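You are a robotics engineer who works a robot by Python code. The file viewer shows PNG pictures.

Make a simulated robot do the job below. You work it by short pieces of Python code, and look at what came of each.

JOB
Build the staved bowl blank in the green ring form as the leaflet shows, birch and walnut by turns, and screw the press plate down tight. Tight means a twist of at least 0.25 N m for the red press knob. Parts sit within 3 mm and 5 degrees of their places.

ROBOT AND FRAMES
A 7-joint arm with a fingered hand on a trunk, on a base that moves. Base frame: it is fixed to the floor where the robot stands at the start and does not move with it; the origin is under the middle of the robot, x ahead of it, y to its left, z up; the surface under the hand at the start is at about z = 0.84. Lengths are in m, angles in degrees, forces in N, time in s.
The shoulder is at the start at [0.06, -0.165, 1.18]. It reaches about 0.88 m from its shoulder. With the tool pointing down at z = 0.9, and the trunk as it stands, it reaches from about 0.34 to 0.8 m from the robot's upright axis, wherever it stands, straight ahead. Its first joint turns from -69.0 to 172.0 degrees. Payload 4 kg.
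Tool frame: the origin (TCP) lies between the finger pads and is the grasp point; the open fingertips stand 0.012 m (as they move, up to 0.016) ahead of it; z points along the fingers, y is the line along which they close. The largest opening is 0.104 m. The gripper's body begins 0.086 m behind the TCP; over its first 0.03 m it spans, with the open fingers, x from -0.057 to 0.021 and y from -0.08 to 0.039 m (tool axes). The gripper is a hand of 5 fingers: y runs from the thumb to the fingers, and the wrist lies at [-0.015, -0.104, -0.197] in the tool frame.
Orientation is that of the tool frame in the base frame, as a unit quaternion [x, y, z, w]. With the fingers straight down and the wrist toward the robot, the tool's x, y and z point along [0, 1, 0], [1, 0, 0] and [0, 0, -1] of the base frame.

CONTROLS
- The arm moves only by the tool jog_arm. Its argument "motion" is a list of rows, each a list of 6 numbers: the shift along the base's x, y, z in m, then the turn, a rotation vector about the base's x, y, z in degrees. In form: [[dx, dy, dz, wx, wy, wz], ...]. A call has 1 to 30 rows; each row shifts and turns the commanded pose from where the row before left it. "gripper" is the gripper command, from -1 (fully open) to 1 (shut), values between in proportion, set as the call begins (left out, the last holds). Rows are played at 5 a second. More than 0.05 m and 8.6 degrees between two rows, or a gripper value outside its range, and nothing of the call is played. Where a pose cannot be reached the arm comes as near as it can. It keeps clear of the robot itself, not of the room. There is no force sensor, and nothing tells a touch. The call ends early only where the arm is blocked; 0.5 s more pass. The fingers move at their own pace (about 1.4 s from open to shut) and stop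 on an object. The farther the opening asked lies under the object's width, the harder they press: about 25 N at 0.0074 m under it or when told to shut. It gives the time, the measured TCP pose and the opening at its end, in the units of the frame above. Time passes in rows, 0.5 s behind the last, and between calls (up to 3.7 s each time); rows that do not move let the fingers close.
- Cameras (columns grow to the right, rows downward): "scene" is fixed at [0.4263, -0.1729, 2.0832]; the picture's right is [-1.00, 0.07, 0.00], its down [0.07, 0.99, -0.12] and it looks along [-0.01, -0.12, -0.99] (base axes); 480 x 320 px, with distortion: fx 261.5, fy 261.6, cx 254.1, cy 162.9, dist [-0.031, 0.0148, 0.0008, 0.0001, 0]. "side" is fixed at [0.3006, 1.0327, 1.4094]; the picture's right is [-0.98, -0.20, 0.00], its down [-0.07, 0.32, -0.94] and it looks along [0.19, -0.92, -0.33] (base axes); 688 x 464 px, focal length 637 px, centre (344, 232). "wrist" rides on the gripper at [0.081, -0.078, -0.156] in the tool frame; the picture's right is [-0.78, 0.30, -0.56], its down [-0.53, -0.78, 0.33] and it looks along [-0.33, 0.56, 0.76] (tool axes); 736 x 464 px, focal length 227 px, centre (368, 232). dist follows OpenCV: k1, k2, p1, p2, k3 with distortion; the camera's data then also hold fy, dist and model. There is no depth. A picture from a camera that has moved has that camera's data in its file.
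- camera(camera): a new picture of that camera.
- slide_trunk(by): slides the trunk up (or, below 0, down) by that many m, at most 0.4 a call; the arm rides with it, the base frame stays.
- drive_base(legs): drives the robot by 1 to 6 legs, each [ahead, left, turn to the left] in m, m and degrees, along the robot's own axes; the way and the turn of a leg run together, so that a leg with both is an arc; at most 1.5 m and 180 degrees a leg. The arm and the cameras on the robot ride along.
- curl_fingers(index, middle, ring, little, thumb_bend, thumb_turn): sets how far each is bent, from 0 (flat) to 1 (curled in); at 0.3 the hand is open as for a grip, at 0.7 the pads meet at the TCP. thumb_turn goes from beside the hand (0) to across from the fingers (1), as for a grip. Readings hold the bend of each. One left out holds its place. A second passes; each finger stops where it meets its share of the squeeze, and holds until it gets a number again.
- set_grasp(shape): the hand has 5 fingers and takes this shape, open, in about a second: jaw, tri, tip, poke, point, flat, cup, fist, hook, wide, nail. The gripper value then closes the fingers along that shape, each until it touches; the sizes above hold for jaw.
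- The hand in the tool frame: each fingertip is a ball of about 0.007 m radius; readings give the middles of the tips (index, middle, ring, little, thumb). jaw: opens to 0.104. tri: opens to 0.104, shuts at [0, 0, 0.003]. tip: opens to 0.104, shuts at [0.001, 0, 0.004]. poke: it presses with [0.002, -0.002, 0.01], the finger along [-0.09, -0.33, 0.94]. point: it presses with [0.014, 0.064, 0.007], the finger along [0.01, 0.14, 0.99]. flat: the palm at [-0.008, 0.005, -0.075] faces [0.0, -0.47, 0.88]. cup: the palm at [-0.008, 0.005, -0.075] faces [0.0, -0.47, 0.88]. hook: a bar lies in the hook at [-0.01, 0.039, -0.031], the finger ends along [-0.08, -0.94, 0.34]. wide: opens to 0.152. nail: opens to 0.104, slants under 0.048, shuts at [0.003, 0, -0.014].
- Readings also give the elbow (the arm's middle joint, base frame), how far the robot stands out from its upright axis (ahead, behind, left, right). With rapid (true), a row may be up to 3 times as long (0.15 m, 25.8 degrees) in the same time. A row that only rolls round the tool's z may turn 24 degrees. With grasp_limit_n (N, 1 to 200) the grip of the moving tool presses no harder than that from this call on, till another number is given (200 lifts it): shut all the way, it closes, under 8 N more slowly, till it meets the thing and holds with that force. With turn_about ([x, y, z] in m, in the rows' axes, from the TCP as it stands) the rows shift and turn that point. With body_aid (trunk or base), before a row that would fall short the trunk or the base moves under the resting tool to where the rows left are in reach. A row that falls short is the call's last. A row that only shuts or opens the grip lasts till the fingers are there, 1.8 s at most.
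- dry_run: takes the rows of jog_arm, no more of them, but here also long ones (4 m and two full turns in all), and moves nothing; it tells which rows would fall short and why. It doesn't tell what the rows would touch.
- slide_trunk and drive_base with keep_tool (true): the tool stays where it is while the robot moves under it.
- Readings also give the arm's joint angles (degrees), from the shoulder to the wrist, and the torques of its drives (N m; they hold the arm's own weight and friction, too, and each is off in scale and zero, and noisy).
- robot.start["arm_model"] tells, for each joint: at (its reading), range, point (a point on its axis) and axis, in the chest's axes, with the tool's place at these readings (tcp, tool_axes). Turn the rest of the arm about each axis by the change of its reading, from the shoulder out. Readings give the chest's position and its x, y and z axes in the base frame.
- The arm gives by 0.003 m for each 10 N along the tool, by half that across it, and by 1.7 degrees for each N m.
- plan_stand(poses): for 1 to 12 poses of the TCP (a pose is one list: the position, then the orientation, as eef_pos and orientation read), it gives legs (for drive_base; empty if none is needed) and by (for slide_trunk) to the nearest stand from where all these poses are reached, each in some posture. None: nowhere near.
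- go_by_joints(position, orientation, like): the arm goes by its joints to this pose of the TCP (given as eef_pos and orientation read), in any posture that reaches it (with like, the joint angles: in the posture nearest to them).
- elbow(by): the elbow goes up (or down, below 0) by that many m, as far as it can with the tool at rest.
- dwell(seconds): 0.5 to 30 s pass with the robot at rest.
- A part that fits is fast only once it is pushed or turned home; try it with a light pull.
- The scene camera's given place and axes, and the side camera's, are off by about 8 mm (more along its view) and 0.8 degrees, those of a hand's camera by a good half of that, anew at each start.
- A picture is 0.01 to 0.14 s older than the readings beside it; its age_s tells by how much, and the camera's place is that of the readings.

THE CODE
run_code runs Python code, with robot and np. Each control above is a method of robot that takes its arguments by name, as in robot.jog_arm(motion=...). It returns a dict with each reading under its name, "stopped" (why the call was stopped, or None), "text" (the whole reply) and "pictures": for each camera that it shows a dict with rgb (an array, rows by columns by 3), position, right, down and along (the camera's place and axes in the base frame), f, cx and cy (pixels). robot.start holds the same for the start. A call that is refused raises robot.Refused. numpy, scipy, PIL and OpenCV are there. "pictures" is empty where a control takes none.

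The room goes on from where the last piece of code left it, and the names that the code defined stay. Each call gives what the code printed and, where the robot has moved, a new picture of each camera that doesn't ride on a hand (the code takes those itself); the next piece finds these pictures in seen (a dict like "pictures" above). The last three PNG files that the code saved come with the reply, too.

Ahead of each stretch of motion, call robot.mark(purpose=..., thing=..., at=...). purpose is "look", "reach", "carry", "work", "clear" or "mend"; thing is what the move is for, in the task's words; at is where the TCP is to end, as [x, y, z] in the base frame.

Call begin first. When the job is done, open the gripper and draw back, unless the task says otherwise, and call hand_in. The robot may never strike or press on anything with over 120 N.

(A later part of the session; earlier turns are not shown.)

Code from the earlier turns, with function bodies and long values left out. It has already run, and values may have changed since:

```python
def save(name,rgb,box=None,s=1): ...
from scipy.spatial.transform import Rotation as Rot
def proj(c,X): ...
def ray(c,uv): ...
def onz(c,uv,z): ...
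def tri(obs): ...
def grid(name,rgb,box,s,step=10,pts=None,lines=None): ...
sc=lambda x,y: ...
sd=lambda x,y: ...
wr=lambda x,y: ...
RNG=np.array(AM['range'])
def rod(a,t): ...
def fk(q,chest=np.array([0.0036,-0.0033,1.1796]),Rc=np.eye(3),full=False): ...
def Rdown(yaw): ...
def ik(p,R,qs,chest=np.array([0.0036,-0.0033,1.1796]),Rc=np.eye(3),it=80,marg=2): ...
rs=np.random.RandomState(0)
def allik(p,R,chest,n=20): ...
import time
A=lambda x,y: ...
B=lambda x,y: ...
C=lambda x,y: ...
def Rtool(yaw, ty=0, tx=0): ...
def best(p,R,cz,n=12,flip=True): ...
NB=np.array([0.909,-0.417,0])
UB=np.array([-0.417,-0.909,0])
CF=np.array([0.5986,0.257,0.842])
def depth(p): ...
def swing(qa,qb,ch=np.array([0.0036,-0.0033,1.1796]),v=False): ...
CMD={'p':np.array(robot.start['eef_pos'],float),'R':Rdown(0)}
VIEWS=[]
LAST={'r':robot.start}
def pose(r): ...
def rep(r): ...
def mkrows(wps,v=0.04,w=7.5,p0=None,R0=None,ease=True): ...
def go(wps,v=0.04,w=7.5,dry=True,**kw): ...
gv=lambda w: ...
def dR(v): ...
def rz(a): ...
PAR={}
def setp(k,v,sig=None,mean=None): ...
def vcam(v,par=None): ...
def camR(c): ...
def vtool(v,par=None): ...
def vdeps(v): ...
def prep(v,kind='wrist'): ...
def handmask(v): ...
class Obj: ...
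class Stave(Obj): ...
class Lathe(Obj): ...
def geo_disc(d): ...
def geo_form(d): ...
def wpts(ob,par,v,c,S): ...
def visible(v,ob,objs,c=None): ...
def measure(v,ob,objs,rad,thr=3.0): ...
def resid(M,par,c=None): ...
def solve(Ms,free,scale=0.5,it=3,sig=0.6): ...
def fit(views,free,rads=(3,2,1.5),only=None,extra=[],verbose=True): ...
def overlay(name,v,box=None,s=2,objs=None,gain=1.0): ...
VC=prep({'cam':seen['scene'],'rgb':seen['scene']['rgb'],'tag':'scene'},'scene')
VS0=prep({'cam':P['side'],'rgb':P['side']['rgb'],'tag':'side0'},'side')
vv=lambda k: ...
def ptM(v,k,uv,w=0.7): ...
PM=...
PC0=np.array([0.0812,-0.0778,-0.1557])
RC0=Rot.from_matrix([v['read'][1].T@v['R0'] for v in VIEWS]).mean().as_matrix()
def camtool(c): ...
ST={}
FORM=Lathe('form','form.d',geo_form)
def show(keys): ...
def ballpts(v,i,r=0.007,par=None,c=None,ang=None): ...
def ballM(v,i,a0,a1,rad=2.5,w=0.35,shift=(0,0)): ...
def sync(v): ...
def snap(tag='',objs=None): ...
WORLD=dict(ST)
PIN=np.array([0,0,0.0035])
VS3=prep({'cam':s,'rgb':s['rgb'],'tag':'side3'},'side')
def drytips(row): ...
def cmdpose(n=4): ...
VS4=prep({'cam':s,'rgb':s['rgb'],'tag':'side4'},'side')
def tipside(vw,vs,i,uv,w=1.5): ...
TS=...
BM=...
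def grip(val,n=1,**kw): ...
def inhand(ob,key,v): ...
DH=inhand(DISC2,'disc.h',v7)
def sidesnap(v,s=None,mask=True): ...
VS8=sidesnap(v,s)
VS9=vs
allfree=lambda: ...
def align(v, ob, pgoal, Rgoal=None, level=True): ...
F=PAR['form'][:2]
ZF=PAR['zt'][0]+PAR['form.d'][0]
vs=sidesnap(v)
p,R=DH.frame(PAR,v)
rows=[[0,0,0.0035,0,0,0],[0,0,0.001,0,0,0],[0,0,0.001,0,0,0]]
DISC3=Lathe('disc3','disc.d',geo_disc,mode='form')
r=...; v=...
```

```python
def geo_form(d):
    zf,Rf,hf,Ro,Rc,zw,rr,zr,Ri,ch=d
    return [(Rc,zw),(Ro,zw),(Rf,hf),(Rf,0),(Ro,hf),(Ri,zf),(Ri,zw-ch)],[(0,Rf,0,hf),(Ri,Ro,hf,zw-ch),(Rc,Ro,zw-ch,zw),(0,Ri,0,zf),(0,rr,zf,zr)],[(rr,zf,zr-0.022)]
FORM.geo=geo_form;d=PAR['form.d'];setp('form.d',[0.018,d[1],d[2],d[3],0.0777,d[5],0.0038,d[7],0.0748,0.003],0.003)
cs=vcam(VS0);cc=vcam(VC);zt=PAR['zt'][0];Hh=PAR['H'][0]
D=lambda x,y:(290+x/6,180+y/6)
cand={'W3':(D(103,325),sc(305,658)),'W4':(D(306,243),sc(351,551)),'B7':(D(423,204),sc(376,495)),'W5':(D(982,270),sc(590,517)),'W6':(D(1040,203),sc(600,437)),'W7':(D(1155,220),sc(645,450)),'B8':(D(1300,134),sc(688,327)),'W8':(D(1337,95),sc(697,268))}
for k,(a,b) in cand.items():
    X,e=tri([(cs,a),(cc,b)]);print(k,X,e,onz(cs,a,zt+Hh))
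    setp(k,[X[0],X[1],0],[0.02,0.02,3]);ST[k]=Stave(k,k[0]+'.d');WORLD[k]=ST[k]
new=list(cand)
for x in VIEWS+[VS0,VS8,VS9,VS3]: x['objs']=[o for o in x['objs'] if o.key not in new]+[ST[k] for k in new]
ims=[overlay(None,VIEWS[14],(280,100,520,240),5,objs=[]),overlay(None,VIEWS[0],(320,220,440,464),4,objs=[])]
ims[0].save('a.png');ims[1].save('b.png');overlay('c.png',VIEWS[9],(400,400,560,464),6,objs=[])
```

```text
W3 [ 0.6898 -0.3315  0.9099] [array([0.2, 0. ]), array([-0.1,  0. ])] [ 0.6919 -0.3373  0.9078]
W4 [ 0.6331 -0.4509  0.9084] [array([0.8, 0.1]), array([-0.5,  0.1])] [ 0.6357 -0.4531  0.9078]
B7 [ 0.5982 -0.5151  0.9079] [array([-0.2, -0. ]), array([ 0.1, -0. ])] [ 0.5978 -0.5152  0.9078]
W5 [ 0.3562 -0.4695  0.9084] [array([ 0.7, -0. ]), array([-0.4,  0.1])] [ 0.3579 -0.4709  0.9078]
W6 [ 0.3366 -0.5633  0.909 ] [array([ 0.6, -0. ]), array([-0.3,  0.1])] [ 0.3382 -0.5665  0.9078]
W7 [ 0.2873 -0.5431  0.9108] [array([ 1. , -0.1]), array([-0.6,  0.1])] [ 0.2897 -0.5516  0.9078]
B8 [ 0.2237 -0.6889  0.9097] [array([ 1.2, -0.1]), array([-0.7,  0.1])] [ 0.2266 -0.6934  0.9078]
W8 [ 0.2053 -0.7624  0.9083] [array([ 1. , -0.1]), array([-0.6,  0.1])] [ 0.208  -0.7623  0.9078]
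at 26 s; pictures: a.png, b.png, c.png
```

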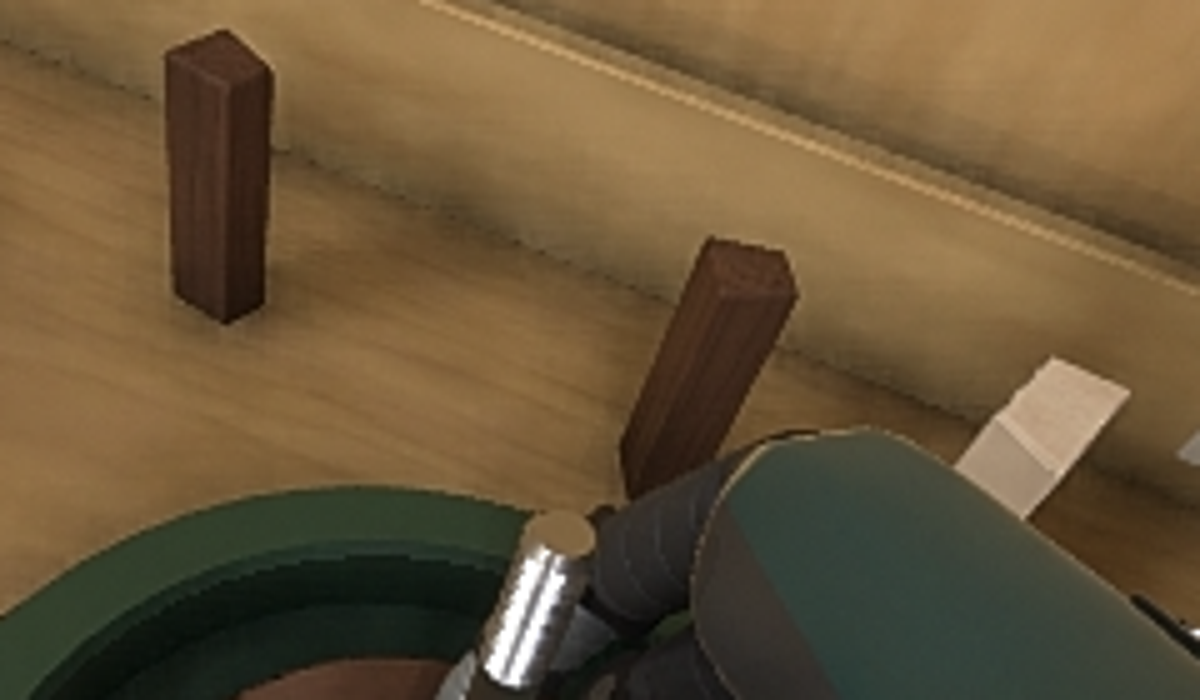

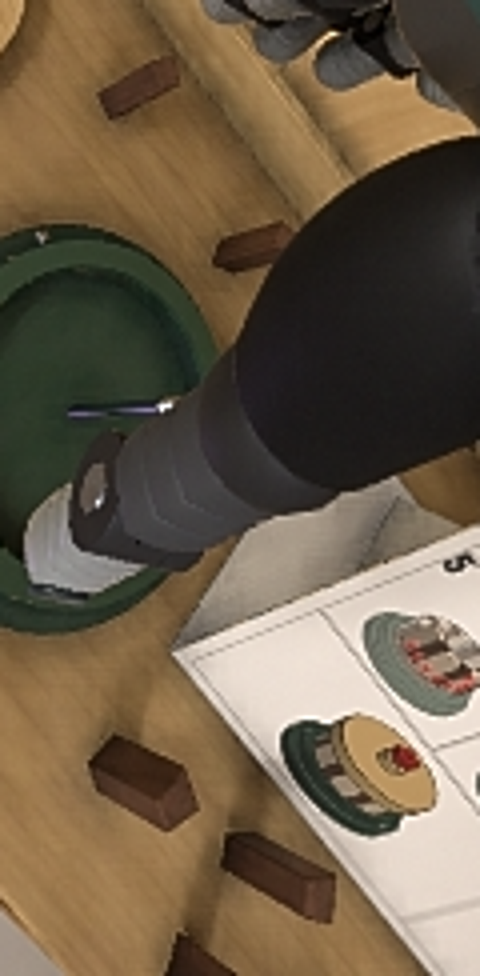

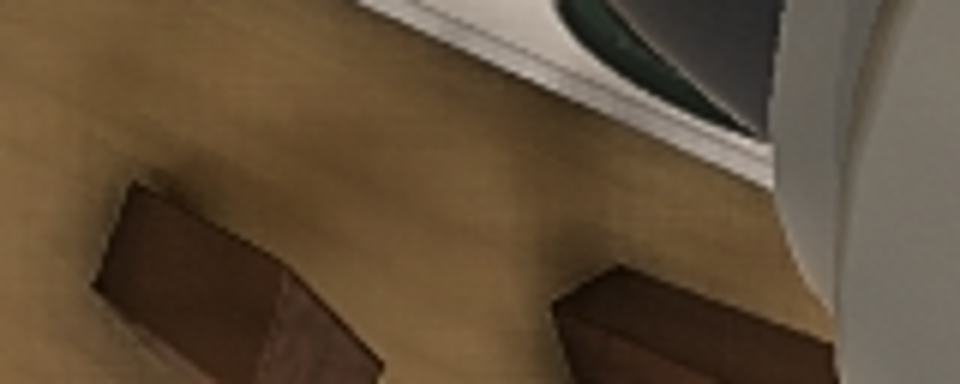

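```python
def score(k,views):
    tot=0;n=0
    for v in views:
        r=visible(v,ST[k],v['objs'])
        if r is None or len(r[0])==0: continue
        M=measure(v,ST[k],v['objs'],1.5);n+=len(r[0])
        if M is not None: e=resid(M,PAR);tot+=(np.exp(-0.5*(e/0.4)**2)*M['w']).sum()
    return tot/max(n,1),n
def search(k,views,step=30,xy=None):
    out=[];x0=PAR[k].copy() if xy is None else np.r_[xy,0]
    for a in range(-180,180,step):
        setp(k,[x0[0],x0[1],np.radians(a)],[0.02,0.02,3])
        try: fit(views,[k],rads=(4,3,2,1.5,1.2),only=[ST[k]],verbose=False)
        except Exception as e: continue
        out.append((score(k,views),PAR[k].copy()))
    out.sort(key=lambda o:-o[0][0]);PAR[k]=out[0][1].copy();seen_=[]
    for s_,p in out:
        a=(np.degrees(p[2])+180)%360-180
        if all(abs((a-b+180)%360-180)>8 for b in seen_): seen_.append(a);print('  ',k,np.round(s_[0],3),s_[1],np.round(p[:2],4),round(a,1))
        if len(seen_)>=3:break
t0=time.time()
for x in VIEWS[10:]: fit([x],[x['id']],rads=(2,1.5),only=[o for o in x['objs'] if o.key not in new and o.mode!='hand'],verbose=False)
for k in new: search(k,[VIEWS[0],VIEWS[9],VIEWS[12],VIEWS[14],VIEWS[15],VS0])
print(time.time()-t0)
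```

```text
W3 0.826 336 [ 0.6902 -0.3332] 45.7
   W3 0.699 355 [ 0.6908 -0.3333] 139.2
   W3 0.62 353 [ 0.6909 -0.3319] -120.2
   W4 0.76 131 [ 0.6346 -0.4512] 90.8
   W4 0.692 129 [ 0.6354 -0.4499] -169.3
   W4 0.627 129 [ 0.6351 -0.4521] 7.9
   B7 0.845 67 [ 0.5992 -0.5133] -135.1
   B7 0.639 63 [ 0.5959 -0.51  ] 44.7
   B7 0.501 57 [ 0.5984 -0.5127] 34.9
   W5 0.77 144 [ 0.356  -0.4707] 52.7
   W5 0.766 162 [ 0.3559 -0.4698] -44.1
   W5 0.612 144 [ 0.3575 -0.4709] 152.8
   W6 0.793 101 [ 0.3373 -0.5645] -82.0
   W6 0.621 65 [ 0.3382 -0.5643] 81.9
   W6 0.595 87 [ 0.3394 -0.5638] -173.9
   W7 0.835 28 [ 0.2889 -0.5453] -17.9
   W7 0.831 29 [ 0.2889 -0.5453] 74.9
   W7 0.73 20 [ 0.288  -0.5448] -175.2
   B8 0.832 15 [ 0.2279 -0.688 ] 121.7
   B8 0.756 36 [ 0.2282 -0.6857] -129.3
   B8 0.702 36 [ 0.2218 -0.6912] -34.6
   W8 0.985 2 [ 0.2068 -0.7624] -15.0
   W8 0.98 2 [ 0.2075 -0.7625] 165.7
   W8 0.978 2 [ 0.2051 -0.7623] 61.4
13.078691244125366
at 26 s; pictures: none, as the robot has not moved
```

```python
def jt(vw,vs,a,b):
    X,e=tri([(vcam(vw),a),(vcam(vs),b)]);pt,Rt=vtool(vw);return np.round(Rt.T@(X-pt)*1000,1),e
Wc=lambda x,y:(250+x/5,180+y/5);Sc=lambda x,y:(170+x/6,200+y/6)
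for nm,a,b in [('iDIPhub',(657,210),(303,561)),('iPIPhub',(737,138),(315,485)),('iMCP',(900,130),(385,385)),('tIPhub',(487,768),(537,606)),('tMCP',(730,770),(570,497)),('tbase',(960,500),(530,365)),('mPIPhub',(763,278),(375,519)),('mDIPhub',(715,428),(440,540))]:
    print(4,nm,*jt(VIEWS[4],VS4,Wc(*a),Sc(*b)))
for nm,a,b in [('iDIPhub',(637,270),(335,398)),('iPIPhub',(722,180),(333,322)),('tIPhub',(522,662),(507,415)),('tMCP',(720,725),(555,310)),('tbase',(960,500),(535,180)),('mPIPhub',(752,317),(400,347)),('mDIPhub',(752,445),(465,327))]:
    print(8,nm,*jt(VIEWS[8],VS8,Wc(*a),Sc(*b)))
free=allfree()+['disc3']
Ms=fit([VIEWS[i] for i in (0,1,2,3,4,5,14,15)]+[VS0],[k for k in free if k not in ('W7','B8','W8')],rads=(2,1.5,1.2),extra=PM+BM+TS)
show(['he','zt','H','B.d','W.d','disc.d','form','form.d','disc3'])
cs=vcam(VS0);cc=vcam(VC)
LF={}
for k,L in {'BL':[(cs,sd(1052,468)),(vcam(VIEWS[0]),wr(727,766)),(vcam(VIEWS[15]),wr(875,781))],'TL':[(cs,sd(906,141)),(vcam(VIEWS[15]),wr(1259,321)),(vcam(VIEWS[9]),wr(1232,339))],'TR':[(cs,sd(1132,75)),(cc,sc(541,28))],'BR':[(cs,sd(1254,349)),(cc,sc(658,209))],
 'backTop':[(vcam(VIEWS[0]),wr(524,130)),(vcam(VIEWS[1]),wr(562,228)),(vcam(VIEWS[15]),wr(230,139))],'wallseam':[(vcam(VIEWS[2]),wr(597,436)),(vcam(VIEWS[1]),wr(514,297))]}.items():
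    X,e=tri(L);LF[k]=X;print(k,X,e)
print(onz(cs,(368,232.5),zt),onz(cs,(389,224),zt),onz(cs,(425,232),zt))
overlay('a.png',VIEWS[14],(200,160,520,464),4,gain=1.8)
```

```text
4 iDIPhub [  8.6  45.2 -11.7] [array([-0. , -0.7]), array([0.3, 0.2])]
4 iPIPhub [ 12.   44.9 -36.9] [array([ 0. , -0.4]), array([0.1, 0.1])]
4 iMCP [ 12.2  25.3 -73.7] [array([ 0.1, -1.2]), array([0.3, 0.2])]
4 tIPhub [  8.9 -49.5 -18.5] [array([0.1, 0.4]), array([-0.1, -0. ])]
4 tMCP [  0.4 -46.4 -53.3] [array([0.2, 0.5]), array([-0.1,  0. ])]
4 tbase [ 13.4 -29.5 -91.2] [array([0.2, 0.5]), array([-0.1, -0. ])]
4 mPIPhub [ -3.9  30.7 -29.9] [array([-0. , -0.2]), array([0.1, 0. ])]
4 mDIPhub [ -3.2   2.7 -29.1] [array([0. , 0.2]), array([-0.1, -0. ])]
8 iDIPhub [ 7.  33.7 -9. ] [array([-0. , -0.2]), array([0.1, 0. ])]
8 iPIPhub [  9.9  39.3 -32.8] [array([0. , 0.1]), array([-0., -0.])]
8 tIPhub [  8.4 -35.9 -17.3] [array([0.1, 0.3]), array([-0.1, -0. ])]
8 tMCP [  3.  -42.  -52.7] [array([-0.4, -1.1]), array([0.3, 0. ])]
8 tbase [ 12.9 -29.5 -90.9] [array([0.4, 1.1]), array([-0.2, -0. ])]
8 mPIPhub [ -4.4  22.5 -29.5] [array([0.1, 0.8]), array([-0.3, -0.1])]
8 mDIPhub [ -1.9  -3.8 -40.7] [array([0.1, 0.5]), array([-0.2, -0. ])]
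n 5034 med 0.159
he [-2.29  3.24  4.   -0.07  0.02  0.32] +- [0.51 0.57 0.55 0.05 0.05 0.07]
zt [839.32] +- [0.7]
H [68.58] +- [0.13]
B.d [38.58 28.4  17.8 ] +- [0.1  0.11 0.06]
W.d [19.45 13.99 18.26] +- [0.09 0.13 0.09]
disc.d [53.3  12.23 21.75 14.75  4.56] +- [0.1  0.24 0.06 0.19 0.11]
form [ 499.89 -376.     -0.  ] +- [0.31 0.57 1.15]
form.d [ 16.99 105.04  16.8   91.98  77.47  37.06   3.92 135.86  75.46   2.89] +- [0.27 0.15 0.28 0.13 0.12 0.19 0.09 3.   0.11 0.22]
disc3 [ 500.31 -375.29   -0.  ] +- [0.34 0.57 0.17]
BL [ 0.4125 -0.4906  0.8422] [array([0.2, 0. ]), array([ 0.1, -0.2]), array([-0.1, -0.1])]
TL [ 0.5494 -0.5493  1.103 ] [array([0.1, 0.1]), array([-0.3,  0.4]), array([ 0.6, -0.8])]
TR [ 0.3773 -0.9385  1.1037] [array([ 1. , -0.1]), array([-0.7,  0.1])]
BR [ 0.2369 -0.8785  0.8417] [array([ 2. , -0.2]), array([-1.1,  0.2])]
backTop [0.9722 0.0926 0.8957] [array([0. , 0.1]), array([-0.1, -0. ]), array([-0. , -0.1])]
wallseam [0.8869 0.1187 0.8561] [array([ 6.8, -5.6]), array([-5.9,  2.1])]
[ 0.5877 -0.5709  0.8391] [ 0.5426 -0.6532  0.8391] [ 0.4377 -0.6042  0.8391]
at 26 s; pictures: a.png
```

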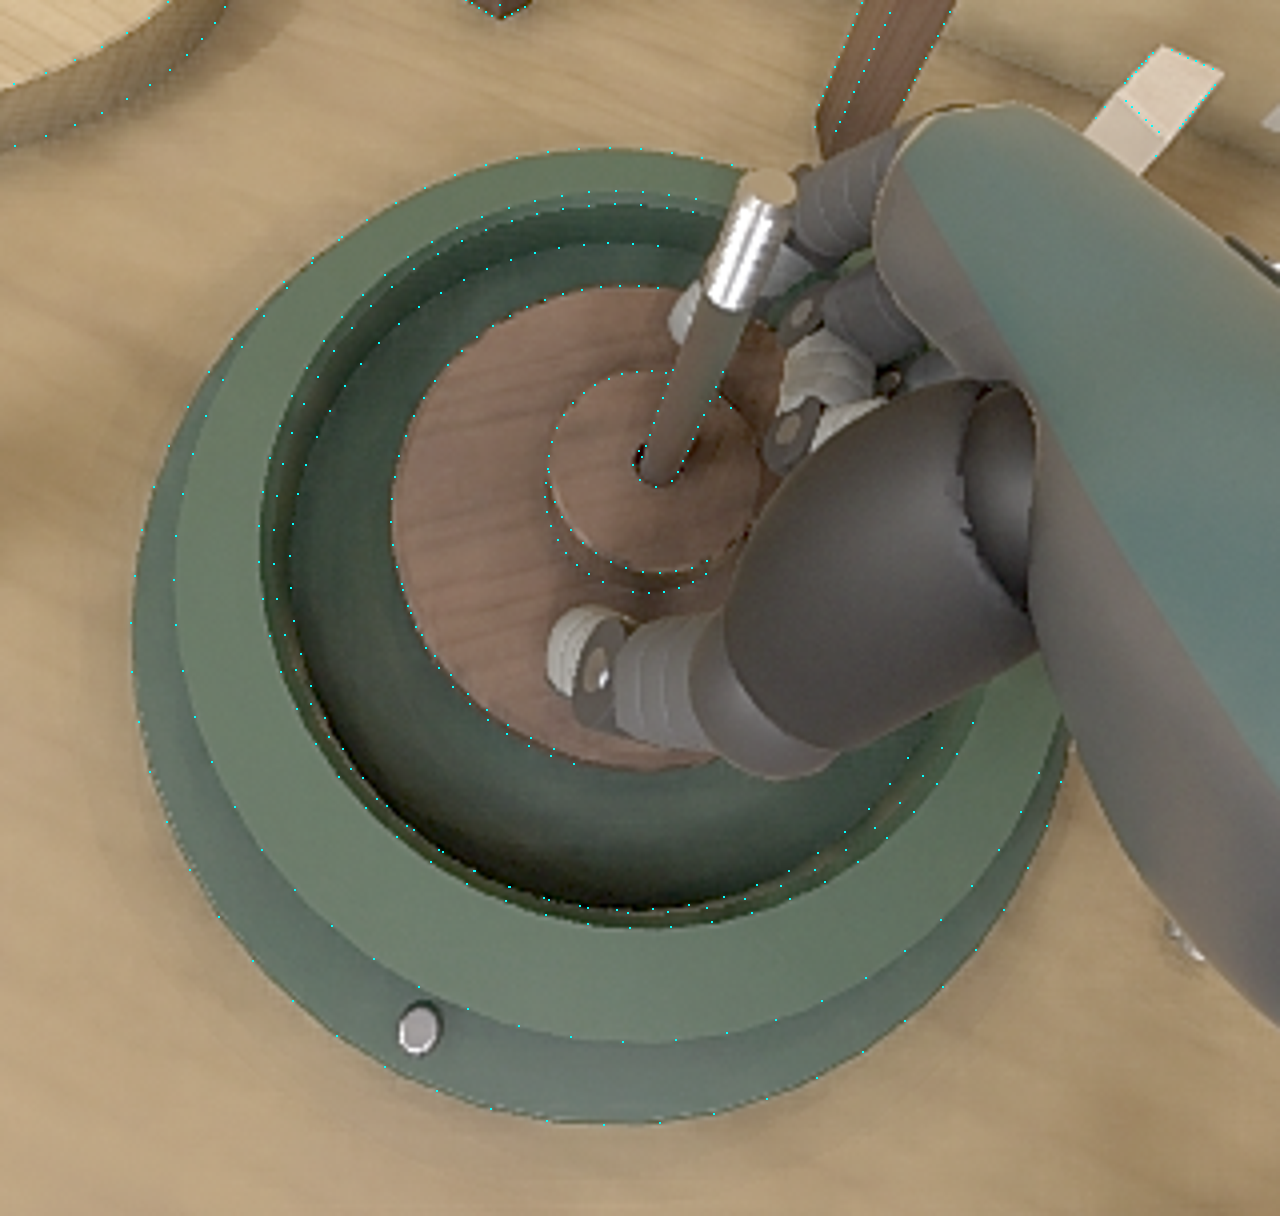

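```python
src2=r'''
def hand_spheres(w):
    S=[]
    def cap(a,b,r0,r1,n=4):
        a=np.array(a,float);b=np.array(b,float)
        for t in np.linspace(0,1,n): S.append(np.r_[a*(1-t)+b*t,r0+(r1-r0)*t])
    it=[0,w/2+0.007,0.004];iD=[0.001,w/2+0.014-0.06*w,-0.010];iP=[0.003,0.031+0.21*w,-0.033];iM=[0.003,0.025,-0.075]
    cap(it,iD,0.0075,0.0095,3);cap(iD,iP,0.0095,0.011);cap(iP,iM,0.011,0.013,5)
    tt=[0,-w/2-0.008,0.003];tI=[0,-w/2-0.0165,-0.018];tM=[0.002,-0.037-0.14*w,-0.053];tB=[0.007,-0.03,-0.09]
    cap(tt,tI,0.0088,0.0115,3);cap(tI,tM,0.0115,0.013,5);cap(tM,tB,0.014,0.017,4)
    for x,z in [(-0.011,-0.03),(-0.028,-0.034),(-0.045,-0.044)]:
        cap([x,0.03,z],[x,0.002,z],0.010,0.009,4);cap([x,0.03,z],[x,0.025,-0.08],0.01,0.012,4);cap([x,0.002,z],[x+0.003,-0.006,z-0.02],0.009,0.008,2)
    for x in (-0.04,-0.018,0.004): cap([x,0.02,-0.088],[x*0.7-0.005,-0.055,-0.122],0.018,0.026,5)
    cap([-0.014,-0.06,-0.137],[-0.015,-0.104,-0.197],0.043,0.05,3);S.append([-0.015,-0.104,-0.197,0.07])
    S.append([0.087,-0.088,-0.17,0.027]);cap([0.087,-0.088,-0.17],[0.02,-0.08,-0.16],0.012,0.012,3)
    return np.array(S)
def d_box(X,o,A,lo,hi):
    q=(X-o)@A;d=np.maximum(np.array(lo)-q,q-np.array(hi));return np.linalg.norm(np.maximum(d,0),axis=1)+np.minimum(d.max(1),0)
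def d_cyl(X,c,r,z0,z1):
    d=np.c_[np.linalg.norm(X[:,:2]-c,axis=1)-r,np.maximum(z0-X[:,2],X[:,2]-z1)];return np.linalg.norm(np.maximum(d,0),axis=1)+np.minimum(d.max(1),0)
def clear(S,staves,skip=()):
    X=S[:,:3];r=S[:,3];zt=PAR['zt'][0];o={}
    u=LF['BR']-LF['BL'];Lu=np.linalg.norm(u);u=u/Lu;w=LF['TL']-LF['BL'];w=w-u*(w@u);Lw=np.linalg.norm(w);w=w/Lw
    o['leaflet']=(d_box(X,LF['BL'],np.c_[u,w,np.cross(u,w)],[0,0,-0.004],[Lu,Lw+0.003,0.001])-r).min()
    o['rib']=(d_box(X,LF['BL'],np.c_[u,NB,[0,0,1]],[0.085,0.07,0],[0.34,0.19,0.12])-r).min()
    dep=(X-CF)@NB;o['wall']=(0.415-dep-r).min()
    o['board']=(d_box(X,CF,np.c_[NB,UB,[0,0,1]],[0.39,-1,-1],[0.5,2,0.056])-r).min()
    F=PAR['form'][:2];o['rod']=(d_cyl(X,F,0.004,zt,zt+PAR['form.d'][7])-r).min();o['form']=(d_cyl(X,F,0.093,0,zt+0.037)-r).min()
    o['plate']=min((d_cyl(X,PAR['plate'][:2],0.088,0,zt+0.021)-r).min(),(d_cyl(X,PAR['plate'][:2],0.022,0,zt+0.036)-r).min())
    o['table']=(X[:,2]-r-zt+np.maximum(0,-dep-r)).min()
    for k,(x,y,a,z) in staves.items():
        wo,wi,t=PAR[k[0]+'.d']
        o[k]=(d_box(X,np.array([x,y,z]),rz(a),[-t/2,-wo/2+0.001,0],[t/2,wo/2-0.001,PAR['H'][0]])-r).min()
    return {k:x for k,x in o.items() if k not in skip}
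def hand_at(p,R,w=0.036,q=None,ch=None):
    S=hand_spheres(w);S[:,:3]=S[:,:3]@R.T+p
    if q is not None:
        pts=fk(q,ch,full=True)[2]
        S=np.r_[S,[np.r_[pts[5]*(1-t)+pts[3]*t,0.05+0.025*(t>0.8)] for t in np.linspace(0.2,1,6)]]
    return S
def worst(o,n=2): return [(k,int(round(x*1000))) for k,x in sorted(o.items(),key=lambda a:a[1])[:n]]
def stavesnow():
    o={}
    for k,ob in WORLD.items():
        if isinstance(ob,Stave):
            p,R=ob.frame(PAR);o[k]=(p[0],p[1],np.arctan2(R[1,0],R[0,0]),p[2])
    return o
'''
open('lib2.py','w').write(src2);exec(src2)
def leafpt(a,b): return LF['BL']+(LF['BR']-LF['BL'])*a+(LF['TL']-LF['BL'])*b
mask=VIEWS[15]['mask']
def viscam(p,R):
    return {'position':p+R@(PC0+PAR['he'][:3]),'R':R@dR(PAR['he'][3:])@RC0,'f':227.4,'cx':368,'cy':232}
def seenfrac(c,X):
    u=proj(c,X);ok=(u[:,0]>2)&(u[:,0]<734)&(u[:,1]>2)&(u[:,1]<462)&((X-c['position'])@c['R'][:,2]>0.03)
    ui=np.clip(u.astype(int),0,[735,463]);return ok&(mask[ui[:,1],ui[:,0]]==0)
pan={'3':(0.62,0.76),'4':(0.87,0.76),'5':(0.13,0.47),'7':(0.62,0.47),'fin':(0.25,0.17),'1':(0.13,0.76)}
res=[]
for x in [0.18,0.22,0.26,0.30]:
 for y in [-0.6,-0.66,-0.72,-0.78]:
  for z in [0.97,1.02,1.08]:
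   for yaw in [-110,-90,-70,-50,-30]:
    for ty in [0,20]:
     for tx in [0,15,30]:
      p=np.array([x,y,z]);R=Rtool(yaw,ty,tx);c=viscam(p,R);sc_=[]
      for k,(a,b) in pan.items():
        X=np.array([leafpt(a+da,b+db) for da,db in [(-.1,-.13),(.1,-.13),(.1,.13),(-.1,.13),(0,0)]])
        ok=seenfrac(c,X);u=proj(c,X)
        J=np.c_[u[1]-u[0],u[3]-u[0]];sc_.append(ok.all()*np.linalg.svd(J)[1].min())
      if min(sc_[:2])>40: res.append((min(sc_[:2])+0.7*min(sc_[2],70)+0.2*min(sc_[3],60),x,y,z,yaw,ty,tx,np.round(sc_)))
res.sort(key=lambda a:-a[0]);n=0
for a in res:
    o=clear(hand_at(np.array(a[1:4]),Rtool(*a[4:7]),0.05),stavesnow())
    if min(o.values())>0.035: print(np.round(a[0]),a[1:],worst(o));n+=1
    if n>25:break
```

```text
130.0 (0.22, -0.78, 0.97, -30, 20, 15, array([73., 69., 71., 67., 63.,  0.])) [('W8', 42), ('B8', 72)]
122.0 (0.26, -0.72, 0.97, -30, 20, 0, array([84., 76., 66.,  0., 53.,  0.])) [('B8', 51), ('leaflet', 64)]
121.0 (0.18, -0.78, 0.97, -30, 20, 15, array([66., 63., 65., 61., 58.,  0.])) [('W8', 57), ('B8', 91)]
120.0 (0.26, -0.72, 1.02, -50, 20, 0, array([74., 59., 70., 62., 51.,  0.])) [('leaflet', 91), ('rib', 92)]
118.0 (0.22, -0.72, 1.02, -50, 20, 0, array([71., 59., 68., 60., 51.,  0.])) [('B8', 101), ('W8', 104)]
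118.0 (0.3, -0.66, 0.97, -30, 20, 0, array([81., 70., 69.,  0., 54.,  0.])) [('leaflet', 54), ('rib', 59)]
116.0 (0.26, -0.72, 0.97, -30, 20, 15, array([73., 67., 72.,  0., 63.,  0.])) [('B8', 43), ('W8', 66)]
116.0 (0.18, -0.72, 1.02, -50, 20, 0, array([68., 58., 66., 58., 51.,  0.])) [('W8', 101), ('B8', 108)]
113.0 (0.26, -0.66, 0.97, -30, 20, 0, array([76., 68., 65.,  0., 53.,  0.])) [('B8', 57), ('leaflet', 85)]
113.0 (0.22, -0.72, 1.02, -50, 20, 15, array([65., 52., 80., 60., 64., 91.])) [('B8', 92), ('W8', 107)]
113.0 (0.18, -0.78, 1.08, -30, 0, 15, array([61., 52., 78., 56., 64.,  0.])) [('W8', 157), ('leaflet', 164)]
111.0 (0.18, -0.78, 1.02, -30, 20, 0, array([65., 64., 52., 55., 43.,  0.])) [('W8', 103), ('leaflet', 131)]
111.0 (0.18, -0.72, 0.97, -30, 20, 15, array([61., 58., 60., 57., 54.,  0.])) [('W8', 62), ('B8', 66)]
111.0 (0.18, -0.72, 1.02, -50, 20, 15, array([61., 51., 75., 57., 61.,  0.])) [('B8', 103), ('W8', 110)]
110.0 (0.3, -0.6, 0.97, -30, 20, 0, array([72., 62., 68.,  0.,  0.,  0.])) [('W7', 59), ('W6', 63)]
109.0 (0.22, -0.66, 0.97, -50, 20, 15, array([60., 48., 81., 57., 66.,  0.])) [('B8', 59), ('W8', 93)]
108.0 (0.22, -0.66, 0.97, -30, 20, 0, array([72., 65., 62.,  0., 51.,  0.])) [('B8', 51), ('W8', 83)]
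108.0 (0.18, -0.78, 1.02, -30, 20, 15, array([59., 57., 57., 54., 51., 62.])) [('W8', 101), ('B8', 124)]
108.0 (0.22, -0.72, 0.97, -30, 20, 15, array([66., 62., 66.,  0., 58.,  0.])) [('B8', 45), ('W8', 62)]
108.0 (0.18, -0.6, 0.97, -30, 20, 0, array([62., 57., 57., 55., 49.,  0.])) [('B8', 79), ('W7', 103)]
108.0 (0.18, -0.78, 0.97, -30, 20, 30, array([55., 52., 63., 57., 63., 61.])) [('W8', 49), ('B8', 87)]
108.0 (0.18, -0.72, 0.97, -50, 20, 30, array([57., 47., 87., 60., 78.,  0.])) [('B8', 54), ('W8', 68)]
108.0 (0.26, -0.66, 1.02, -70, 20, 0, array([66., 47., 80., 56., 54.,  0.])) [('B8', 104), ('leaflet', 118)]
107.0 (0.22, -0.66, 1.02, -50, 20, 0, array([63., 52., 64., 55., 50.,  0.])) [('B8', 101), ('W8', 125)]
107.0 (0.18, -0.66, 0.97, -50, 20, 15, array([58., 47., 75., 55., 62.,  0.])) [('B8', 60), ('W8', 88)]
107.0 (0.26, -0.66, 0.97, -50, 20, 0, array([74., 58., 80.,  0., 60.,  0.])) [('B8', 60), ('W8', 87)]
at 26 s; pictures: none, as the robot has not moved
```

```python
qn=np.array(LAST['r']['joint angles']);chn=np.array(LAST['r']['chest position'])
def jpath_clear(qa,qb,ch,w=0.06,n=31,v=False):
    m={}
    for s in np.linspace(0,1,n):
        q=qa+(qb-qa)*s;p,R=fk(q,ch);o=clear(hand_at(p,R,w,q,ch),stavesnow())
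        if v: print(round(s,2),p,worst(o))
        if s<0.03: continue
        for k,x in o.items(): m[k]=min(m.get(k,9),x)
    return m
for p,ang in [([0.22,-0.72,1.02],(-45,20,10)),([0.2,-0.74,1.03],(-30,20,15)),([0.18,-0.78,1.08],(-30,0,15)),([0.2,-0.72,1.05],(-40,10,25))]:
    L=allik(np.array(p),Rtool(*ang),chn,40)
    out=[]
    for q in L:
        if np.abs(q[:4]-qn[:4]).max()>70: continue
        out.append((np.abs(q-qn).sum(),q))
    out.sort(key=lambda a:a[0]);print(p,ang)
    for d_,q in out[:2]+[o for o in out if o[1][5]<0][:4]: print('   ',np.round(q),np.round(swing(qn,q,chn),2),worst(jpath_clear(qn,q,chn),3),np.round(fk(q,chn,full=True)[2][3],2))
```

```text
[0.22, -0.72, 1.02] (-45, 20, 10)
    [   9.  130.  -88.   84. -118.  -41.  -87.] [ 0.11  0.93  0.19 27.58] [('rib', -15), ('leaflet', -13), ('W6', 13)] [ 0.03 -0.44  1.38]
    [  11.  130.  -89.   84. -121.  -40.  -86.] [ 0.11  0.93  0.2  27.47] [('rib', -18), ('leaflet', -13), ('W6', 18)] [ 0.02 -0.44  1.38]
    [   9.  130.  -88.   84. -118.  -41.  -87.] [ 0.11  0.93  0.19 27.58] [('rib', -15), ('leaflet', -13), ('W6', 13)] [ 0.03 -0.44  1.38]
    [  11.  130.  -89.   84. -121.  -40.  -86.] [ 0.11  0.93  0.2  27.47] [('rib', -18), ('leaflet', -13), ('W6', 18)] [ 0.02 -0.44  1.38]
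    [  36.  130.  -89.   84. -159.  -28.  -63.] [ 0.11  0.99  0.22 31.37] [('leaflet', -13), ('rib', 24), ('rod', 33)] [-0.06 -0.44  1.34]
    [  38.  130.  -89.   84. -162.  -28.  -61.] [ 0.11  1.    0.23 31.95] [('leaflet', -13), ('rib', 25), ('rod', 33)] [-0.07 -0.44  1.34]
[0.2, -0.74, 1.03] (-30, 20, 15)
    [  -4.  122.  -95.   67. -108.  -70.  -95.] [ 0.15  0.89  0.2  30.95] [('rib', -27), ('leaflet', -15), ('B8', 9)] [ 0.07 -0.46  1.34]
    [ 54. 124. -94.  67.   5.  49. 115.] [ 0.09  0.96  0.2  72.38] [('leaflet', 0), ('rib', 28), ('rod', 33)] [-0.08 -0.46  1.28]
    [  -4.  122.  -95.   67. -108.  -70.  -95.] [ 0.15  0.89  0.2  30.95] [('rib', -27), ('leaflet', -15), ('B8', 9)] [ 0.07 -0.46  1.34]
    [ 71. 125. -92.  67. 162. -50. -52.] [  0.24   0.99   0.29 117.55] [('leaflet', 3), ('rod', 44), ('rib', 60)] [-0.11 -0.46  1.24]
    [ 79. 125. -92.  67. 151. -52. -46.] [  0.26   1.01   0.29 121.05] [('leaflet', 25), ('rod', 47), ('rib', 79)] [-0.12 -0.46  1.21]
[0.18, -0.78, 1.08] (-30, 0, 15)
    [   8.  132.  -91.   73. -124.  -47.  -99.] [ 0.14  0.93  0.2  25.91] [('rib', -27), ('leaflet', -13), ('rod', 31)] [ 0.03 -0.43  1.39]
    [  30.  132.  -87.   73. -157.  -37.  -81.] [ 0.13  0.99  0.23 28.48] [('leaflet', -13), ('rib', 16), ('rod', 33)] [-0.05 -0.43  1.36]
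    [   8.  132.  -91.   73. -124.  -47.  -99.] [ 0.14  0.93  0.2  25.91] [('rib', -27), ('leaflet', -13), ('rod', 31)] [ 0.03 -0.43  1.39]
    [  30.  132.  -87.   73. -157.  -37.  -81.] [ 0.13  0.99  0.23 28.48] [('leaflet', -13), ('rib', 16), ('rod', 33)] [-0.05 -0.43  1.36]
    [  33.  131.  -87.   73. -162.  -36.  -78.] [ 0.13  1.    0.24 29.7 ] [('leaflet', -12), ('rib', 21), ('rod', 33)] [-0.06 -0.43  1.36]
    [ 53. 130. -83.  73. 161. -36. -55.] [  0.2    1.01   0.28 114.74] [('leaflet', 9), ('rod', 40), ('rib', 100)] [-0.1  -0.44  1.31]
[0.2, -0.72, 1.05] (-40, 10, 25)
    [  50.  137.  -93.   94. -146.  -19.  -93.] [ 0.09  1.    0.21 29.21] [('leaflet', -11), ('rod', 37), ('rib', 49)] [-0.12 -0.41  1.33]
    [ 95. 138. -90.  94. -72.  33. 166.] [ 0.14  1.01  0.23 89.12] [('leaflet', 22), ('rod', 47), ('rib', 105)] [-0.18 -0.41  1.16]
    [  50.  137.  -93.   94. -146.  -19.  -93.] [ 0.09  1.    0.21 29.21] [('leaflet', -11), ('rod', 37), ('rib', 49)] [-0.12 -0.41  1.33]
    [ 92. 138. -90.  94. 111. -32. -15.] [  0.26   1.01   0.23 125.41] [('rod', 48), ('leaflet', 79), ('B8', 119)] [-0.18 -0.41  1.17]
    [ 94. 138. -90.  94. 109. -33. -15.] [  0.26   1.01   0.23 126.16] [('rod', 48), ('leaflet', 79), ('B8', 119)] [-0.18 -0.41  1.16]
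    [ 99. 138. -90.  94. 104. -37. -12.] [  0.28   1.01   0.23 129.16] [('rod', 51), ('leaflet', 79), ('B8', 119)] [-0.18 -0.41  1.14]
at 26 s; pictures: none, as the robot has not moved
```

```python
GD=0.012 # pinch below the stave's top
def gpose(x,y,a,z,side,ty=0,tx=0):
    R=Rtool(np.degrees(a)+(0 if side=='I' else 180),ty,tx);return np.array([x,y,z+PAR['H'][0]-GD])-R@PIN,R
def bestq(p,R,cz,n=6):
    ch=np.array([0.004,-0.003,cz]);L=[]
    for k in range(n):
        s=np.array([rs.uniform(0,90),rs.uniform(0,90),rs.uniform(-110,-20),80,rs.uniform(30,110),-60,rs.uniform(-60,60)])
        q,ok=ik(np.array(p),R,s,ch,it=40)
        if ok and q[5]<0 and q[4]>-30: L.append(q)
    if not L: return None,-1
    mg=[np.min(np.minimum(q-RNG[:,0],RNG[:,1]-q)) for q in L];return L[int(np.argmax(mg))],max(mg)
S0=stavesnow();F=PAR['form'][:2];ZF=PAR['zt'][0]+0.0175;RM=0.064
czs=[1.18,1.24,1.30,1.36]
t0=time.time()
for k in ['B1','W1','W2','B2','B3','B4','B5','B6','W3','W4','B7']:
    for side in 'IO':
        p,R=gpose(*S0[k],side);yaw=(np.degrees(S0[k][2])+(0 if side=='I' else 180)+180)%360-180
        print(k,side,round(yaw),[round(bestq(p,R,cz)[1]) for cz in czs],worst(clear(hand_at(p,R,0.04),S0,skip=[k])))
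for a in range(-115,245,30):
    for side in 'IO':
        yaw=(a+(0 if side=='I' else 180)+180)%360-180
        if abs(yaw)>140: continue
        p,R=gpose(F[0]+RM*np.cos(np.radians(a)),F[1]+RM*np.sin(np.radians(a)),np.radians(a),ZF,side)
        print('slot',a,side,yaw,[round(bestq(p,R,cz)[1]) for cz in czs],worst(clear(hand_at(p,R,0.034),{}),2))
print(time.time()-t0)
```

```text
B1 I -36 [6, 2, -1, -1] [('W2', 17), ('W1', 29)]
B1 O 144 [-1, -1, -1, -1] [('W2', 22), ('W1', 30)]
W1 I -88 [-1, -1, -1, -1] [('B2', 18), ('table', 48)]
W1 O 92 [30, 28, 25, 17] [('B2', 14), ('B1', 26)]
W2 I -108 [-1, -1, -1, -1] [('B1', 11), ('B2', 31)]
W2 O 72 [29, 27, 22, -1] [('B1', 12), ('table', 48)]
B2 I 60 [47, 46, 44, 40] [('B3', 6), ('W1', 17)]
B2 O -120 [-1, -1, -1, -1] [('B3', 7), ('W1', 14)]
B3 I 41 [48, 51, 53, 51] [('B2', 16), ('B4', 28)]
B3 O -139 [-1, -1, -1, -1] [('B2', 15), ('B4', 31)]
B4 I -75 [4, 4, 8, 10] [('B5', 24), ('table', 48)]
B4 O 105 [33, 48, 53, 48] [('B5', 20), ('B3', 37)]
B5 I 76 [40, 44, 49, 57] [('B6', 5), ('B4', 13)]
B5 O -104 [2, -1, 4, 6] [('B6', 9), ('B4', 10)]
B6 I 70 [40, 43, 49, 56] [('B5', 10), ('table', 48)]
B6 O -110 [-1, 2, 4, 6] [('B5', 7), ('table', 48)]
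W3 I 45 [43, 37, 24, -1] [('wall', 23), ('board', 33)]
W3 O -135 [-1, -1, -1, -1] [('wall', -53), ('board', 40)]
W4 I 91 [-1, -1, -1, -1] [('wall', -41), ('leaflet', -13)]
W4 O -89 [18, 30, 38, 32] [('wall', 19), ('B7', 22)]
B7 I -135 [-1, -1, -1, -1] [('wall', -46), ('W4', 17)]
B7 O 45 [28, 16, -1, -1] [('leaflet', -64), ('W4', 19)]
slot -115 I -115 [4, 10, 16, 25] [('rod', 4), ('form', 29)]
slot -115 O 65 [42, 46, 45, 45] [('rod', 11), ('leaflet', 20)]
slot -85 I -85 [14, 25, 27, 34] [('rod', 4), ('form', 29)]
slot -85 O 95 [21, 22, 28, 26] [('leaflet', -47), ('rod', 11)]
slot -55 I -55 [32, 36, 39, 51] [('rod', 4), ('form', 29)]
slot -55 O 125 [2, 6, -1, -1] [('leaflet', -10), ('rod', 11)]
slot -25 I -25 [43, 46, 51, 58] [('rod', 4), ('form', 29)]
slot 5 I 5 [47, 50, 55, 61] [('rod', 4), ('form', 29)]
slot 35 I 35 [52, 55, 60, 67] [('rod', 4), ('form', 29)]
slot 65 I 65 [47, 54, 55, 57] [('rod', 4), ('form', 29)]
slot 65 O -115 [3, 8, 6, 18] [('rod', 11), ('form', 29)]
slot 95 I 95 [29, 41, 38, 44] [('rod', 4), ('form', 29)]
slot 95 O -85 [2, 9, 11, 21] [('rod', 11), ('form', 29)]
slot 125 I 125 [17, 18, 31, 29] [('rod', 4), ('form', 29)]
slot 125 O -55 [20, 23, 29, 35] [('rod', 11), ('form', 29)]
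slot 155 O -25 [16, 19, 25, 32] [('rod', 11), ('form', 29)]
slot 185 O 5 [25, 28, 33, 40] [('rod', 11), ('form', 29)]
slot 215 O 35 [43, 46, 51, 58] [('rod', 11), ('form', 29)]
7.105397701263428
at 26 s; pictures: none, as the robot has not moved
```

```python
ch2=chn+[0,0,0.06];p0=CMD['p']+[0,0,0.06]
def track(q,p0,R0,p1,R1,ch,n=12):
    rv=Rot.from_matrix(R1@R0.T).as_rotvec();Q=[]
    for s in np.linspace(0,1,n+1)[1:]:
        q,ok=ik(p0+(p1-p0)*s,dR(rv*s)@R0,q,ch)
        if not ok: return None
        Q.append(q)
    return Q
res=[]
for p in [[0.36,-0.48,1.06],[0.31,-0.55,1.06],[0.27,-0.6,1.06]]:
  for yaw in [-30,-20,-10,0]:
    for ty in [15,25]:
      for tx in [10,20,30]:
        Q=track(qn,p0,CMD['R'],np.array(p),Rtool(yaw,ty,tx),ch2,6)
        if Q is None or min(q[5] for q in Q)<5: continue
        res.append((Q[-1][5],p,yaw,ty,tx,np.round(Q[-1])))
res.sort(key=lambda a:a[0])
for a in res[:14]: print(a[1:])
pl=np.array([0.22,-0.72,1.02]);Rl=Rtool(-42,20,12)
for a in res[:8]:
    qa=a[5];best_=[]
    for j5 in [60,80,100,120,140]:
        q,ok=ik(pl,Rl,np.r_[qa[:4],j5,-30,qa[6]+180],ch2)
        if ok and q[5]<0: best_.append((np.round(q),np.round(swing(qa,q,ch2),2),worst(jpath_clear(qa,q,ch2))))
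    print(a[1:5]);[print('    ',b) for b in best_[:2]]
```

```text
([0.36, -0.48, 1.06], -20, 15, 30, array([  80.,  129., -100.,  126., -143.,    5., -116.]))
([0.36, -0.48, 1.06], -20, 15, 20, array([  58.,  127.,  -84.,  124., -111.,    5., -136.]))
([0.36, -0.48, 1.06], -30, 25, 20, array([  68.,  127.,  -91.,  124., -123.,    7., -117.]))
([0.36, -0.48, 1.06], -30, 25, 30, array([  88.,  131., -106.,  126., -151.,    7., -104.]))
([0.36, -0.48, 1.06], -30, 25, 10, array([  58.,  126.,  -81.,  121.,  -83.,   14., -148.]))
([0.36, -0.48, 1.06], -20, 15, 10, array([  58.,  124.,  -77.,  120.,  -83.,   20., -158.]))
([0.31, -0.55, 1.06], -30, 15, 10, array([  63.,  130.,  -84.,  115.,  -76.,   21., -165.]))
([0.36, -0.48, 1.06], -30, 15, 20, array([  69.,  126.,  -88.,  129., -142.,   21., -103.]))
([0.36, -0.48, 1.06], -30, 15, 30, array([  88.,  130., -104.,  132., -162.,   21.,  -97.]))
([0.36, -0.48, 1.06], -30, 15, 10, array([  56.,  125.,  -76.,  125., -113.,   23., -121.]))
([0.36, -0.48, 1.06], -20, 25, 10, array([  97.,  124.,  -98.,  115.,  -77.,   39., -170.]))
([0.31, -0.55, 1.06], -30, 25, 10, array([ 116.,  133., -101.,  110.,  -86.,   53., -170.]))
([0.36, -0.48, 1.06], -20, 15, 30)
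     (array([  96.,  129., -101.,   82.,  120.,  -38.,  -18.]), array([  0.18,   1.  ,   0.15, 120.15]), [('W8', 86), ('B8', 87)])
     (array([ 101.,  130., -101.,   82.,  115.,  -41.,  -16.]), array([  0.19,   1.  ,   0.15, 122.94]), [('W8', 87), ('B8', 88)])
([0.36, -0.48, 1.06], -20, 15, 20)
     (array([  94.,  129., -102.,   82.,  123.,  -37.,  -19.]), array([  0.19,   1.01,   0.17, 113.55]), [('B8', 90), ('W8', 91)])
     (array([  93.,  129., -102.,   82.,  124.,  -36.,  -20.]), array([  0.19,   1.01,   0.17, 113.15]), [('B8', 90), ('W8', 91)])
([0.36, -0.48, 1.06], -30, 25, 20)
     (array([  96.,  129., -101.,   82.,  120.,  -38.,  -18.]), array([  0.18,   1.01,   0.16, 116.91]), [('W8', 89), ('B8', 89)])
     (array([  97.,  129., -101.,   82.,  119.,  -39.,  -17.]), array([  0.19,   1.01,   0.16, 117.75]), [('W8', 89), ('B8', 90)])
([0.36, -0.48, 1.06], -30, 25, 30)
     (array([  99.,  130., -101.,   82.,  117.,  -40.,  -17.]), array([  0.17,   1.  ,   0.15, 122.48]), [('W8', 84), ('B8', 87)])
     (array([ 105.,  130., -101.,   82.,  111.,  -43.,  -14.]), array([  0.19,   1.  ,   0.15, 126.24]), [('W8', 85), ('B8', 88)])
([0.36, -0.48, 1.06], -30, 25, 10)
     (array([  91.,  129., -102.,   82.,  126.,  -35.,  -21.]), array([  0.19,   1.01,   0.17, 111.05]), [('B8', 91), ('W8', 92)])
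     (array([  92.,  129., -102.,   82.,  126.,  -36.,  -21.]), array([  0.19,   1.01,   0.17, 111.25]), [('B8', 91), ('W8', 92)])
([0.36, -0.48, 1.06], -20, 15, 10)
     (array([  90.,  129., -102.,   82.,  127.,  -35.,  -22.]), array([  0.2 ,   1.01,   0.18, 112.77]), [('B8', 92), ('W8', 93)])
     (array([  91.,  129., -101.,   82.,  127.,  -35.,  -22.]), array([  0.2 ,   1.01,   0.18, 112.81]), [('B8', 92), ('W8', 93)])
([0.31, -0.55, 1.06], -30, 15, 10)
     (array([  90.,  128., -101.,   82.,  129.,  -34.,  -22.]), array([  0.18,   1.01,   0.16, 111.64]), [('B8', 91), ('W8', 92)])
     (array([  91.,  129., -102.,   82.,  126.,  -35.,  -21.]), array([  0.19,   1.01,   0.16, 112.27]), [('B8', 92), ('W8', 92)])
([0.36, -0.48, 1.06], -30, 15, 20)
     (array([  98.,  130., -101.,   82.,  118.,  -39.,  -17.]), array([  0.2 ,   1.01,   0.17, 118.83]), [('W8', 90), ('B8', 91)])
     (array([ 101.,  130., -101.,   82.,  115.,  -41.,  -16.]), array([  0.2 ,   1.01,   0.17, 120.4 ]), [('W8', 91), ('B8', 91)])
at 26 s; pictures: none, as the robot has not moved
```

```python
robot.mark(purpose='reach',thing='walnut stave',at=[0.207,-0.762,0.90])
pre=pose(LAST['r'])[0]
r=robot.slide_trunk(by=0.06);CMD['p']=CMD['p']+[0,0,0.06];rep(r)
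r=go([([0.33,-0.52,1.07],Rtool(-32,16,14))],gripper=gv(0.04));print(r['elbow'] if r else None)
v=snap('A');save('a.png',v['rgb'],None,2)
qa=np.array(LAST['r']['joint angles']);ch2=np.array(LAST['r']['chest position'])
for pl,ang in [([0.22,-0.72,1.02],(-42,20,12)),([0.24,-0.70,1.02],(-48,20,10)),([0.26,-0.66,1.03],(-50,20,10))]:
    for j5 in [80,120,150]:
        q,ok=ik(np.array(pl),Rtool(*ang),np.r_[qa[:4],j5,-30,qa[6]+180],ch2)
        if ok and q[5]<0: print(pl,np.round(q),np.round(swing(qa,q,ch2),3),worst(jpath_clear(qa,q,ch2)))
```

```text
t 27.8 p [ 0.5003 -0.3766  1.0677] err mm [-0.6  1.9  0.3] deg [-0.01  0.02  0.11] w 0.0616 q [59.0, 95.1, -60.9, 111.7, -95.7, 43.5, -130.9] chest 1.2389 stopped None
t 30.0 p [ 0.3308 -0.5165  1.0709] err mm [0.8 3.5 0.9] deg [0.02 0.2  0.37] w 0.0397 q [61.8, 131.5, -81.8, 124.0, -104.3, 17.2, -134.1] chest 1.2391 stopped None
[-0.1235, -0.4342, 1.3391]
v16 A cam-tool vs cmd mm [0.2 5.2 0.9] deg [0.03 0.2  0.2 ] vs read [-0.6  1.7 -0. ]
[0.22, -0.72, 1.02] [  94.  129. -102.   82.  122.  -37.  -19.] [  0.195   1.013   0.152 115.344] [('B8', 92), ('W8', 93)]
[0.22, -0.72, 1.02] [  95.  129. -102.   82.  121.  -38.  -18.] [  0.198   1.014   0.152 115.94 ] [('B8', 92), ('W8', 93)]
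[0.22, -0.72, 1.02] [  90.  129. -101.   82.  127.  -35.  -22.] [  0.186   1.012   0.153 113.428] [('B8', 91), ('W8', 92)]
[0.24, -0.7, 1.02] [  83.  129. -100.   91.  115.  -26.   -0.] [  0.164   1.018   0.151 110.474] [('B8', 90), ('W8', 101)]
[0.24, -0.7, 1.02] [  84.  129. -100.   91.  114.  -27.    0.] [  0.165   1.018   0.151 110.774] [('B8', 90), ('W8', 101)]
[0.24, -0.7, 1.02] [ 78. 128. -99.  91. 122. -23.  -4.] [  0.152   1.017   0.15  108.06 ] [('B8', 89), ('W8', 100)]
[0.26, -0.66, 1.03] [ 70. 130. -95. 101. 103. -17.  21.] [  0.13    1.03    0.144 104.952] [('B8', 104), ('leaflet', 116)]
[0.26, -0.66, 1.03] [ 69. 130. -95. 101. 104. -17.  21.] [  0.128   1.03    0.143 104.685] [('B8', 104), ('leaflet', 116)]
[0.26, -0.66, 1.03] [ 61. 129. -93. 101. 115. -12.  13.] [  0.113   1.029   0.14  101.373] [('B8', 103), ('leaflet', 113)]
at 30 s; pictures: scene, side, a.png
```

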